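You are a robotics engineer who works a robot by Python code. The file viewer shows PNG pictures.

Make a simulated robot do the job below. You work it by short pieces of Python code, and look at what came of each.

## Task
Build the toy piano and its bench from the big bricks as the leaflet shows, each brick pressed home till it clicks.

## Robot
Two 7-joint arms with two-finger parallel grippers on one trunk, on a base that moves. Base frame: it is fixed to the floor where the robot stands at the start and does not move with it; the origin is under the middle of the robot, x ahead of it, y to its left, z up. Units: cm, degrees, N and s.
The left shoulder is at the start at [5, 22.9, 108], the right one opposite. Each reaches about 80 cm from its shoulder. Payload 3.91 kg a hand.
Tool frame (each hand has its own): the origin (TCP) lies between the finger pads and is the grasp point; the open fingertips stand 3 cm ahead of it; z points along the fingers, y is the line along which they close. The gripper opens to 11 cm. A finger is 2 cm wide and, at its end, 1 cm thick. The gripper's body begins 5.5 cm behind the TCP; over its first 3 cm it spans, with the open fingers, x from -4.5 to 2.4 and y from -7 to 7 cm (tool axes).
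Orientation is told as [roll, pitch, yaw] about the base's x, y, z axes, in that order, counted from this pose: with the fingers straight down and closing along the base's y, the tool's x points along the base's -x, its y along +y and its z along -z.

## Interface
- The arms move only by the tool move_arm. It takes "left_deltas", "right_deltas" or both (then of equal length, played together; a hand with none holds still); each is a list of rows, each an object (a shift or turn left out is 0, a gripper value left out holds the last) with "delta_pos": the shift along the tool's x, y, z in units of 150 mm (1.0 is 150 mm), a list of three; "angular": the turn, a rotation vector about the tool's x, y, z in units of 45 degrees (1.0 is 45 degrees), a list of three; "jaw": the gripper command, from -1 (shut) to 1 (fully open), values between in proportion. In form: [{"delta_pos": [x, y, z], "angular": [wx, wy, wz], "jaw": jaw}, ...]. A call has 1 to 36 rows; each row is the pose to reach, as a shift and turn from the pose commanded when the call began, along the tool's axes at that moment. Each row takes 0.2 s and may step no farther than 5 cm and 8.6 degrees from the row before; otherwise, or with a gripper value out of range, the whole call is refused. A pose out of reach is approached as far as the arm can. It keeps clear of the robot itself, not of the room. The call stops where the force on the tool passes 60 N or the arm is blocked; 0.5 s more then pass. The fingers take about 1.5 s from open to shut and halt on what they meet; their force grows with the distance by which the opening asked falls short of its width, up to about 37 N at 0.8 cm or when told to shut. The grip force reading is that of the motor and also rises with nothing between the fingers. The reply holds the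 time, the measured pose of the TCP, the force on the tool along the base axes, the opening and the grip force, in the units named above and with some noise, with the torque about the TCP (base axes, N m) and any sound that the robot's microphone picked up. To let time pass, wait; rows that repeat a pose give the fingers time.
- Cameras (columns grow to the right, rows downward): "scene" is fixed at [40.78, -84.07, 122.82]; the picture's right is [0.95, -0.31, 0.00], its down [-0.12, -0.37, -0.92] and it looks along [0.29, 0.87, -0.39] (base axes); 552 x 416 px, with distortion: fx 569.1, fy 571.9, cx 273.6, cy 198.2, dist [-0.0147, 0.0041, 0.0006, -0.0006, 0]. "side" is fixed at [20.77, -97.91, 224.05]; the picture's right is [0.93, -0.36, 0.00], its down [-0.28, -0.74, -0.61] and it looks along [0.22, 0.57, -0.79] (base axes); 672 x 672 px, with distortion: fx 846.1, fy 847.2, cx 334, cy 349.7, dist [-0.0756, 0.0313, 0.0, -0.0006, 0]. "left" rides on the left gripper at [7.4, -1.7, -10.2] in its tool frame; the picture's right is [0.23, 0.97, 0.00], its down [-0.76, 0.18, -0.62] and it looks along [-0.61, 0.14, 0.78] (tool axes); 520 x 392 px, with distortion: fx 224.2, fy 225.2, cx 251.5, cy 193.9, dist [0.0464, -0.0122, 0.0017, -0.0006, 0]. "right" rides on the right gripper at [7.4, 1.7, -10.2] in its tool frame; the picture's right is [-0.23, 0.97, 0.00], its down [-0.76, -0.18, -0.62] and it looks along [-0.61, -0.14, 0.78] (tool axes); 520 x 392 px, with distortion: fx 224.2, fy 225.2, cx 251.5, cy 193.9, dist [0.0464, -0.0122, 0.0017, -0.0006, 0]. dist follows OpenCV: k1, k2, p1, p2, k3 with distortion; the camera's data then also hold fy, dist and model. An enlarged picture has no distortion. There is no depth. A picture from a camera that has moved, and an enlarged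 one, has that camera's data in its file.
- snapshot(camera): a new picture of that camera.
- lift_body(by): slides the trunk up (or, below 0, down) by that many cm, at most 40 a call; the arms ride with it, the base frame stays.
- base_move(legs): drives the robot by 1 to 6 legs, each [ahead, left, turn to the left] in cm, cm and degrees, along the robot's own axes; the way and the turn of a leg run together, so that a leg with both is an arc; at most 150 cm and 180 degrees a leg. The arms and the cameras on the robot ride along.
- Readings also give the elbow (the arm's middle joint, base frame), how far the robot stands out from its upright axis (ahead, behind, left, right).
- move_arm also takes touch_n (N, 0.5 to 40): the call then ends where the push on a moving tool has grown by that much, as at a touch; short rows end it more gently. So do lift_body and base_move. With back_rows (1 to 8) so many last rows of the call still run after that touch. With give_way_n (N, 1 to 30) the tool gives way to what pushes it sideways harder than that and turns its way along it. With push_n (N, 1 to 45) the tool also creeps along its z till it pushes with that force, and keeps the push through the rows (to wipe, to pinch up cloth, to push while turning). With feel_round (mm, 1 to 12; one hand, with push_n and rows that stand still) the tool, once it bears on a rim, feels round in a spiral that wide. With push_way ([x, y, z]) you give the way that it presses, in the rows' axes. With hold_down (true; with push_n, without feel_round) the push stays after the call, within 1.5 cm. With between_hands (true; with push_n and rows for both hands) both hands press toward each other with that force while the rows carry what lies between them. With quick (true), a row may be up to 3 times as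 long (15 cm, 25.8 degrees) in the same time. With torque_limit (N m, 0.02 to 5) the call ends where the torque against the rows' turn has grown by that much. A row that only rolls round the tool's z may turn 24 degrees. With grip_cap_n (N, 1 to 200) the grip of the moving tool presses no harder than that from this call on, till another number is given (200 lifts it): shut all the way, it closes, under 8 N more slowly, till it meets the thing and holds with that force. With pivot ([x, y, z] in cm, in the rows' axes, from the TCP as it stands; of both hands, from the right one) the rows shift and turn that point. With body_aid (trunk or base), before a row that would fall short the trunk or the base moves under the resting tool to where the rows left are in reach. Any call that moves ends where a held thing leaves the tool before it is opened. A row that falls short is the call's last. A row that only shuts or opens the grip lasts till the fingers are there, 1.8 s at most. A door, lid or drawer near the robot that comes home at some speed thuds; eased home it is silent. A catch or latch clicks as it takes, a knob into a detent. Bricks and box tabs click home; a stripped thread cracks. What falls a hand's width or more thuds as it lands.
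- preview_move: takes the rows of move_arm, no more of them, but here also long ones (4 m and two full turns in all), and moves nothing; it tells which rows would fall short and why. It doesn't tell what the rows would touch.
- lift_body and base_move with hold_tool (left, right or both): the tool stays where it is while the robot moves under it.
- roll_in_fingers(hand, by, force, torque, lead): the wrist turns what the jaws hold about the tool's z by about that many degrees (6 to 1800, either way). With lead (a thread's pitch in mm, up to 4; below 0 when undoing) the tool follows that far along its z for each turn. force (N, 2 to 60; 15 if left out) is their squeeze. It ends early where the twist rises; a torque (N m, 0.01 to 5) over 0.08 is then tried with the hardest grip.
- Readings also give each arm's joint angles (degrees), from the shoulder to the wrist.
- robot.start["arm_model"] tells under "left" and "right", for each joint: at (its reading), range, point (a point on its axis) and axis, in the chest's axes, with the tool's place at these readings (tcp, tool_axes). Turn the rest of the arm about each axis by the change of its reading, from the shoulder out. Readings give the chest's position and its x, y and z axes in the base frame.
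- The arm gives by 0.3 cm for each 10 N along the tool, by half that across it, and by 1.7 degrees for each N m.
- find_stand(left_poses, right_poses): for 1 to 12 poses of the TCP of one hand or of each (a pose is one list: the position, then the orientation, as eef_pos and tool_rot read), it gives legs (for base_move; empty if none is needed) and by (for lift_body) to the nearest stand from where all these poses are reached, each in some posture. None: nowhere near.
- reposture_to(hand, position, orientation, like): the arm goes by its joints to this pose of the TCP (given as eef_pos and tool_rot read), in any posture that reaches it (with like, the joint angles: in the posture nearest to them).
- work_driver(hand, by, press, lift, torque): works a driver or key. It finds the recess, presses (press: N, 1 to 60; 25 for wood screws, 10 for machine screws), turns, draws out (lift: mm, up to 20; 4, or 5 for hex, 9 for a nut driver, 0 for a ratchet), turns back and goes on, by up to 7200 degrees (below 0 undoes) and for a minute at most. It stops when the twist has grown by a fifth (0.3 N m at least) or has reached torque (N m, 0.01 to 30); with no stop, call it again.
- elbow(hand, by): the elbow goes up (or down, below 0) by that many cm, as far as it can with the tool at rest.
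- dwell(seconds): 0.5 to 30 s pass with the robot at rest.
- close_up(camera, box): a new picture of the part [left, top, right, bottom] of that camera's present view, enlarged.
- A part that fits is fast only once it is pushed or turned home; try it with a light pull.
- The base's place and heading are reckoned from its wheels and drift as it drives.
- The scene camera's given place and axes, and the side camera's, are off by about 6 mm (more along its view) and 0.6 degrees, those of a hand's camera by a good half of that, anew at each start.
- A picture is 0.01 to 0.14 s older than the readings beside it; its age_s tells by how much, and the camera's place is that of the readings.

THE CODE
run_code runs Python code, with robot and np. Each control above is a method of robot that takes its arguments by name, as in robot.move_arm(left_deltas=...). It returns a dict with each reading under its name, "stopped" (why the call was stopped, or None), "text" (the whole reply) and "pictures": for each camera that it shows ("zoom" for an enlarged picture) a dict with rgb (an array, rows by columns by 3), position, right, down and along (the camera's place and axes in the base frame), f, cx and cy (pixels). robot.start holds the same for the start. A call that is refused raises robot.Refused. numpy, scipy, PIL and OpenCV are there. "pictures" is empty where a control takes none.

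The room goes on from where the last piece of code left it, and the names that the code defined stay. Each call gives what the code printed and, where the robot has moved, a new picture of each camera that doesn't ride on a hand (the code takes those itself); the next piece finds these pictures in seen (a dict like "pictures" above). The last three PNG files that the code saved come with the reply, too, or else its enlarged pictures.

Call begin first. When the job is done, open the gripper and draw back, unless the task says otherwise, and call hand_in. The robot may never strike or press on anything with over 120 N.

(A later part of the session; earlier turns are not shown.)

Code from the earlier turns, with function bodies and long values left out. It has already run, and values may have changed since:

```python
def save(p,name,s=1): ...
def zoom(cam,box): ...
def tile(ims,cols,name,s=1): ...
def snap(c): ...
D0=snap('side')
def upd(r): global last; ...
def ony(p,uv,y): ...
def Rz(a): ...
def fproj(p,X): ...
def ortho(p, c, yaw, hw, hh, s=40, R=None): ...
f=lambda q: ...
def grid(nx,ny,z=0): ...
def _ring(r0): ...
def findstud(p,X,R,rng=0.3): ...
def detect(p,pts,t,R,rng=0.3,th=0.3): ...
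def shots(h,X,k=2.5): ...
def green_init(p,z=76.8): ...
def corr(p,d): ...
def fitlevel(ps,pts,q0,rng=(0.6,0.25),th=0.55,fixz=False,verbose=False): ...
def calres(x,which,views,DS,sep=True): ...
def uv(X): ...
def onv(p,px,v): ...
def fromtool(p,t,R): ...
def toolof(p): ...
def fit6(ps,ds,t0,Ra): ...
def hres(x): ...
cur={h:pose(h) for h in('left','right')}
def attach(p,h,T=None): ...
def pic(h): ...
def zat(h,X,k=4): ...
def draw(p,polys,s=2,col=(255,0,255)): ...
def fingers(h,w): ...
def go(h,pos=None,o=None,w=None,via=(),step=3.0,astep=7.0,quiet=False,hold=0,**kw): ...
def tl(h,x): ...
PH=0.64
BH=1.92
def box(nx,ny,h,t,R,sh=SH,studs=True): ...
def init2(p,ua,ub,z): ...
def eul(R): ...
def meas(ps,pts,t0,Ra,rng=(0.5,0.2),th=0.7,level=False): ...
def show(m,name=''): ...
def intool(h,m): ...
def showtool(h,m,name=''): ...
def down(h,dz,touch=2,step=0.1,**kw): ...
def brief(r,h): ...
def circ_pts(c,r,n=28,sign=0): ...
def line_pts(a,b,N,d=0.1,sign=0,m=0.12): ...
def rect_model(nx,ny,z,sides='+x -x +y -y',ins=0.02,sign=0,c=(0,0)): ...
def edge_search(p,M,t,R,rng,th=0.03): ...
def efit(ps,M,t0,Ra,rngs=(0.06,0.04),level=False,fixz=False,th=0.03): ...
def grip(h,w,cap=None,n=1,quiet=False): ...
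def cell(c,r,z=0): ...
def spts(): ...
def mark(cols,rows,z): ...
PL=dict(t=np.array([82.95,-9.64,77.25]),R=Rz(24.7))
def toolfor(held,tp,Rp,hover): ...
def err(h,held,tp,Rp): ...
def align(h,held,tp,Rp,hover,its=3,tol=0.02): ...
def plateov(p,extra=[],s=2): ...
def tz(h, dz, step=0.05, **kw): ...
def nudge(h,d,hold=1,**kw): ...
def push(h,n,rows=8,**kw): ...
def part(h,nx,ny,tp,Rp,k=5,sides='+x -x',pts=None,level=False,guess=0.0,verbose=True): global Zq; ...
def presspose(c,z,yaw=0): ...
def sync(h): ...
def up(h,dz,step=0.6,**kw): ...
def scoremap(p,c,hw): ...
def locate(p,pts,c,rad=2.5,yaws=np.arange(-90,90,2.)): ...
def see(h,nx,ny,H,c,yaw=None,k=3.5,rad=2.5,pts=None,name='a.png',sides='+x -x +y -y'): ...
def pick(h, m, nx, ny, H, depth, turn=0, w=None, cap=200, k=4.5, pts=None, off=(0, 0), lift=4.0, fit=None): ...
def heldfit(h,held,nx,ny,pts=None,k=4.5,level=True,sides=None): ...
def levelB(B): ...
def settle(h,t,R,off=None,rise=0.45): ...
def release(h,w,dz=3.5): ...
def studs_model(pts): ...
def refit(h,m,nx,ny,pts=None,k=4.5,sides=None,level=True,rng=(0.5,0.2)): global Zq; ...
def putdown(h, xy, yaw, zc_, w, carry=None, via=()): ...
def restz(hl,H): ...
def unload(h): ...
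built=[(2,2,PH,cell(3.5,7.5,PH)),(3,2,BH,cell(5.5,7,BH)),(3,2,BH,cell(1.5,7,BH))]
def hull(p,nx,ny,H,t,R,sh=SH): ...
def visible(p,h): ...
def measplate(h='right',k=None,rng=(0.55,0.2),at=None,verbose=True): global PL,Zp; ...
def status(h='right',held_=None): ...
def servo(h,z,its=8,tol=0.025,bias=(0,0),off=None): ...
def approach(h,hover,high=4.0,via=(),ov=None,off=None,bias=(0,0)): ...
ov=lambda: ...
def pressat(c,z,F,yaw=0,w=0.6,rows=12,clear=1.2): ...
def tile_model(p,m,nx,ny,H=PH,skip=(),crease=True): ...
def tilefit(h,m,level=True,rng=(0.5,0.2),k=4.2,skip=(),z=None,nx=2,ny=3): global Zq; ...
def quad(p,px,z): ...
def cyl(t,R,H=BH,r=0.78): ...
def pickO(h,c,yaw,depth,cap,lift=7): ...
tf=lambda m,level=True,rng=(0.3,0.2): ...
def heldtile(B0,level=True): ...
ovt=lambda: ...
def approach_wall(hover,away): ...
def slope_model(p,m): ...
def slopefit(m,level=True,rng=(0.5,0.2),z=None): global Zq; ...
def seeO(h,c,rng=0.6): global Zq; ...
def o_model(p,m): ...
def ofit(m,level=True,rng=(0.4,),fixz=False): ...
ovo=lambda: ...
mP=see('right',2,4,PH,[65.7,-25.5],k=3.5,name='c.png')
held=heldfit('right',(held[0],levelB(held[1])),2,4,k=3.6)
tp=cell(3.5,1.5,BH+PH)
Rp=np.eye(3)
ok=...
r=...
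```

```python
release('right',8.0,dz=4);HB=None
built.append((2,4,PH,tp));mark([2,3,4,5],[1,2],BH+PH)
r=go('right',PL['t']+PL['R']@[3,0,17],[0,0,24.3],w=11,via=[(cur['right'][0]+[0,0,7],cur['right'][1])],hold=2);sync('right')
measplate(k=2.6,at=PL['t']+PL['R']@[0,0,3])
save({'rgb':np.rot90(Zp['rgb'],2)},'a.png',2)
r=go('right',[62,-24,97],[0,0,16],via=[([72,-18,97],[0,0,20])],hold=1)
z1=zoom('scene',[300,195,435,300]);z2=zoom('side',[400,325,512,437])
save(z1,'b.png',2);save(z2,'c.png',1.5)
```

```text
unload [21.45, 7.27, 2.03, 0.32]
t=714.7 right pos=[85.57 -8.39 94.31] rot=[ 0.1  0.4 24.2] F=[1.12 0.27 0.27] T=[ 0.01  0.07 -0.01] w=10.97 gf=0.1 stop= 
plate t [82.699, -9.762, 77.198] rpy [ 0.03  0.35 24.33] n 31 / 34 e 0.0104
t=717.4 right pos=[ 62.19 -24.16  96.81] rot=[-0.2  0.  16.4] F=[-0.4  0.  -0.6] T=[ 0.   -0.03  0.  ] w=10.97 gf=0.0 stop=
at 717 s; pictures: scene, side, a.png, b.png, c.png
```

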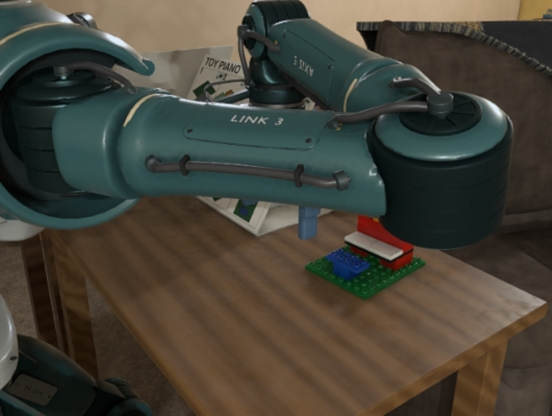

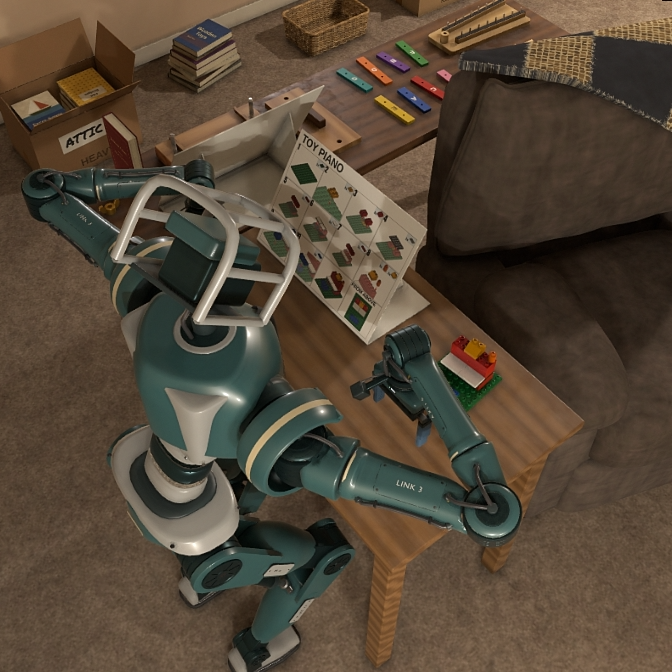

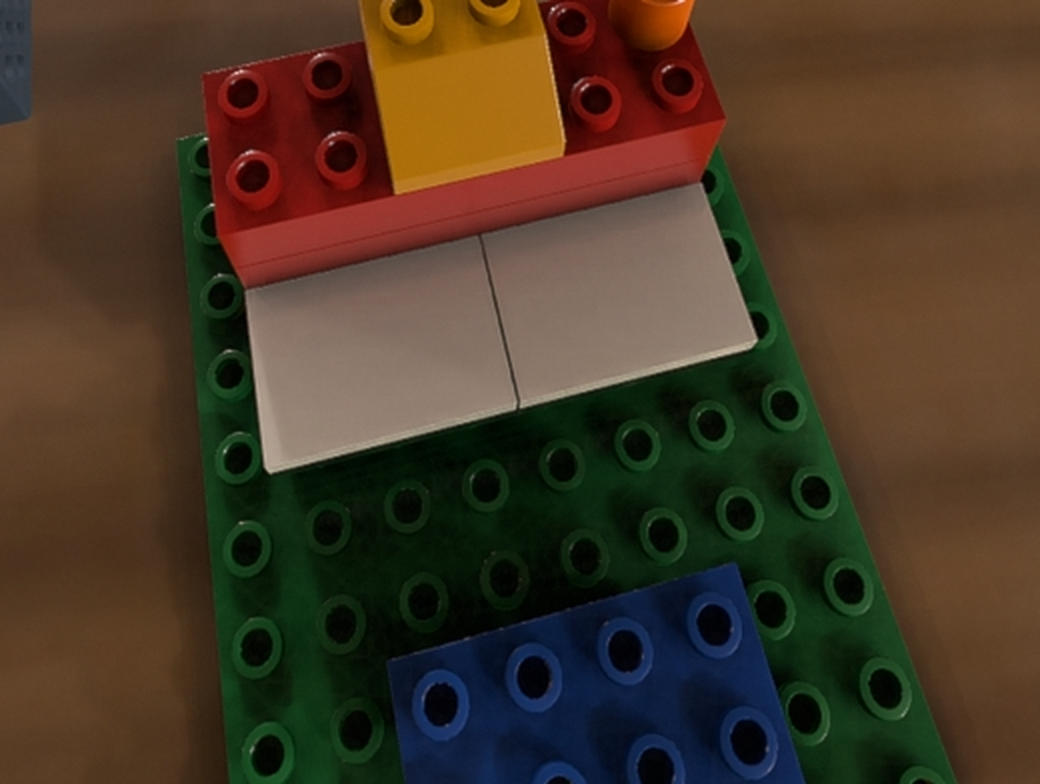

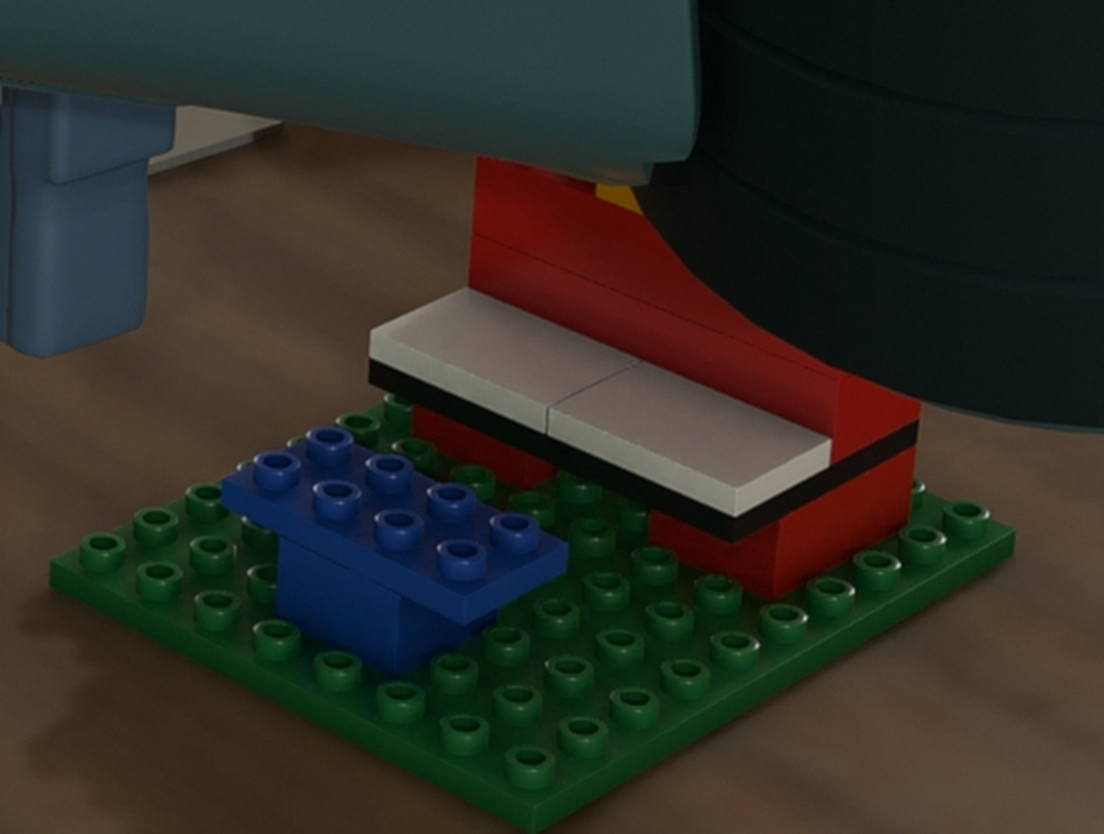

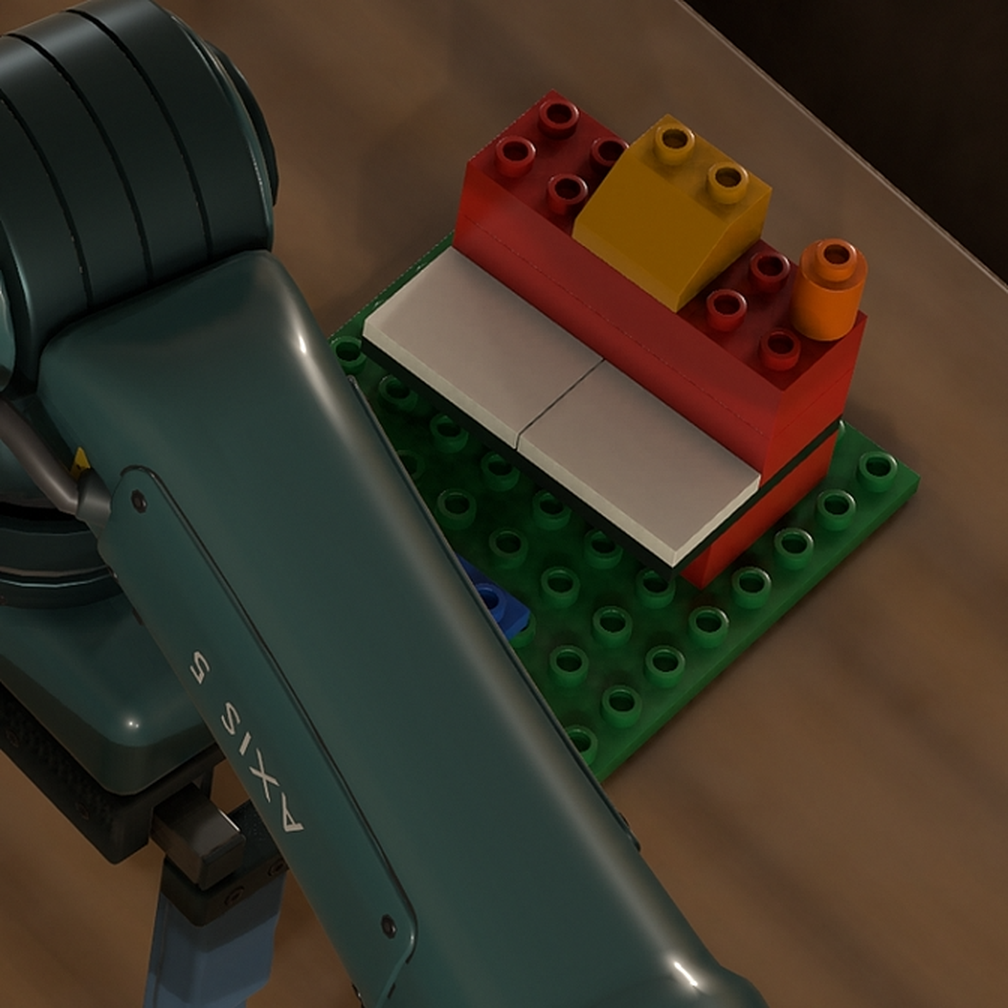

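```python
sync('left');r=go('left',cur['left'][0]+[0,0,5],w=11,hold=2,quiet=True)
r=upd(robot.base_move(legs=[[-24,0,0]]));print(r['stopped'],r['robot x, y, heading'],r['left_eef_pos'],r['right_eef_pos'])
r=upd(robot.dwell(seconds=2));print(r.get('heard'),r['left_gripper_width'],r['right_gripper_width'])
D1=snap('side');tile([D0,D1],2,'a.png')
save(zoom('scene',[298,195,438,302]),'b.png',2)
```

```text
None [6.92, -19.32, 16.7] [19.69, 26.38, 96.78] [40.12, -31.06, 96.83]
None 11.0 10.97
at 722 s; pictures: scene, side, a.png, b.png
```

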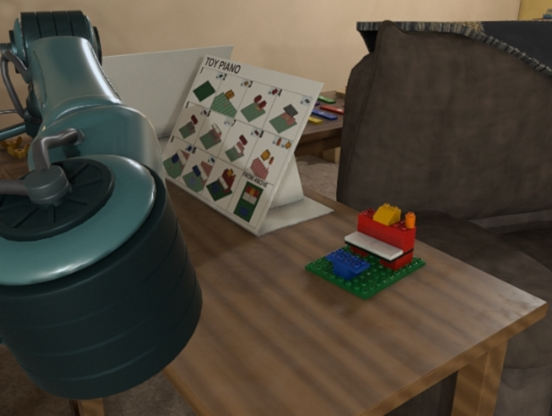

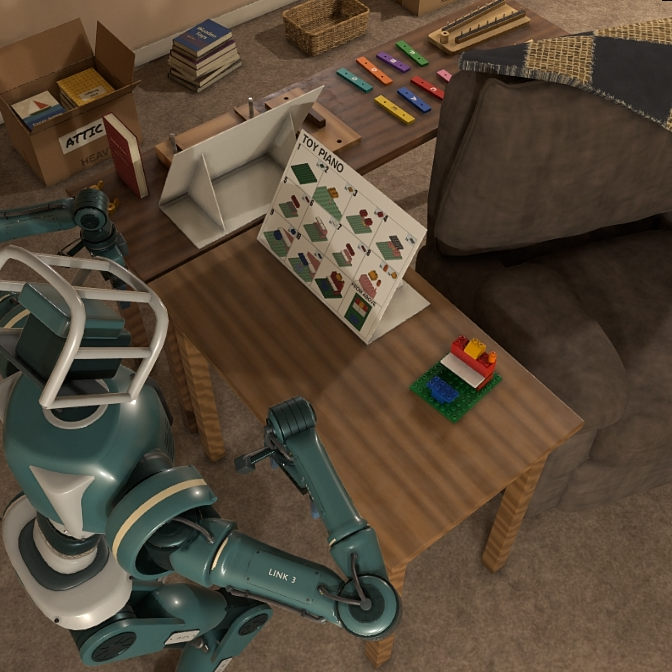

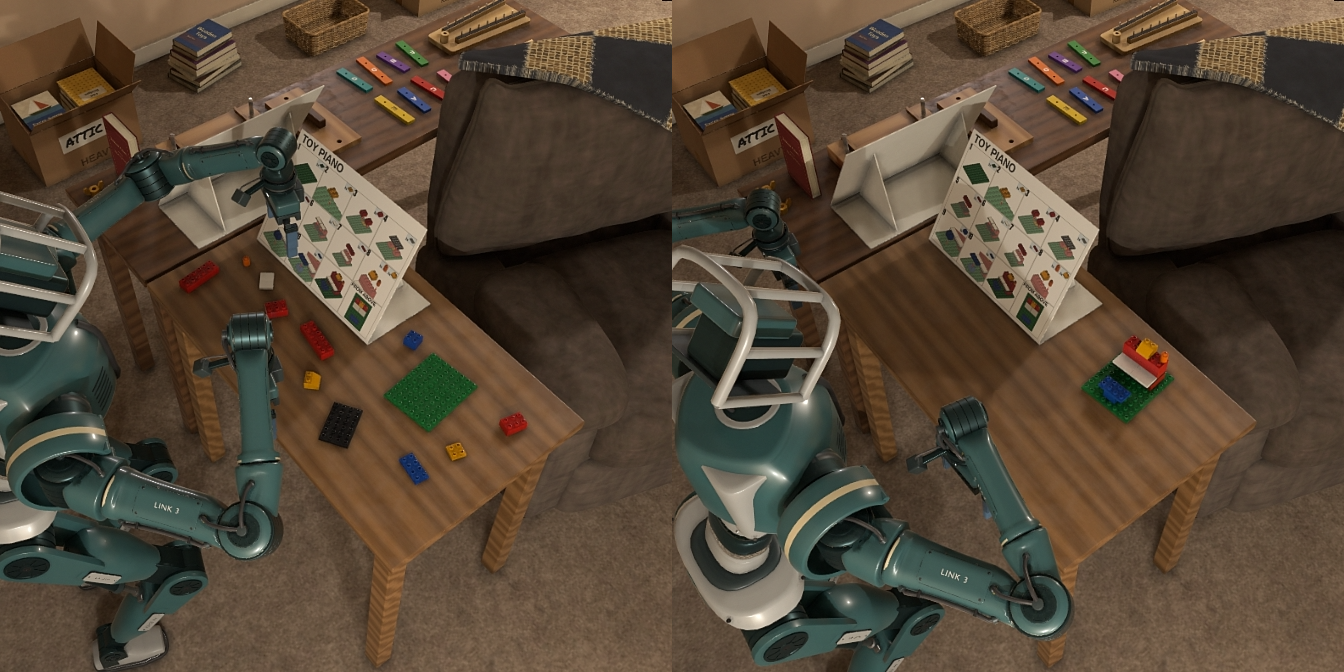

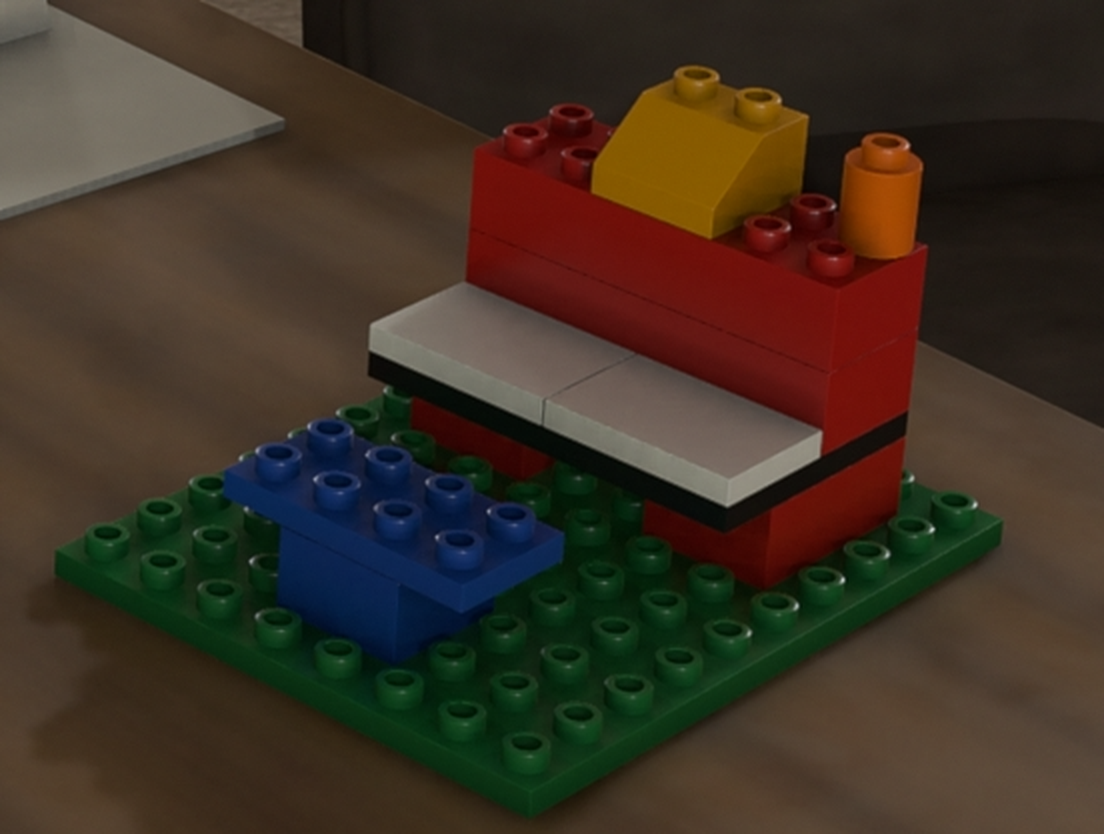

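Request:
hand_in()

```text
Handed in.
```

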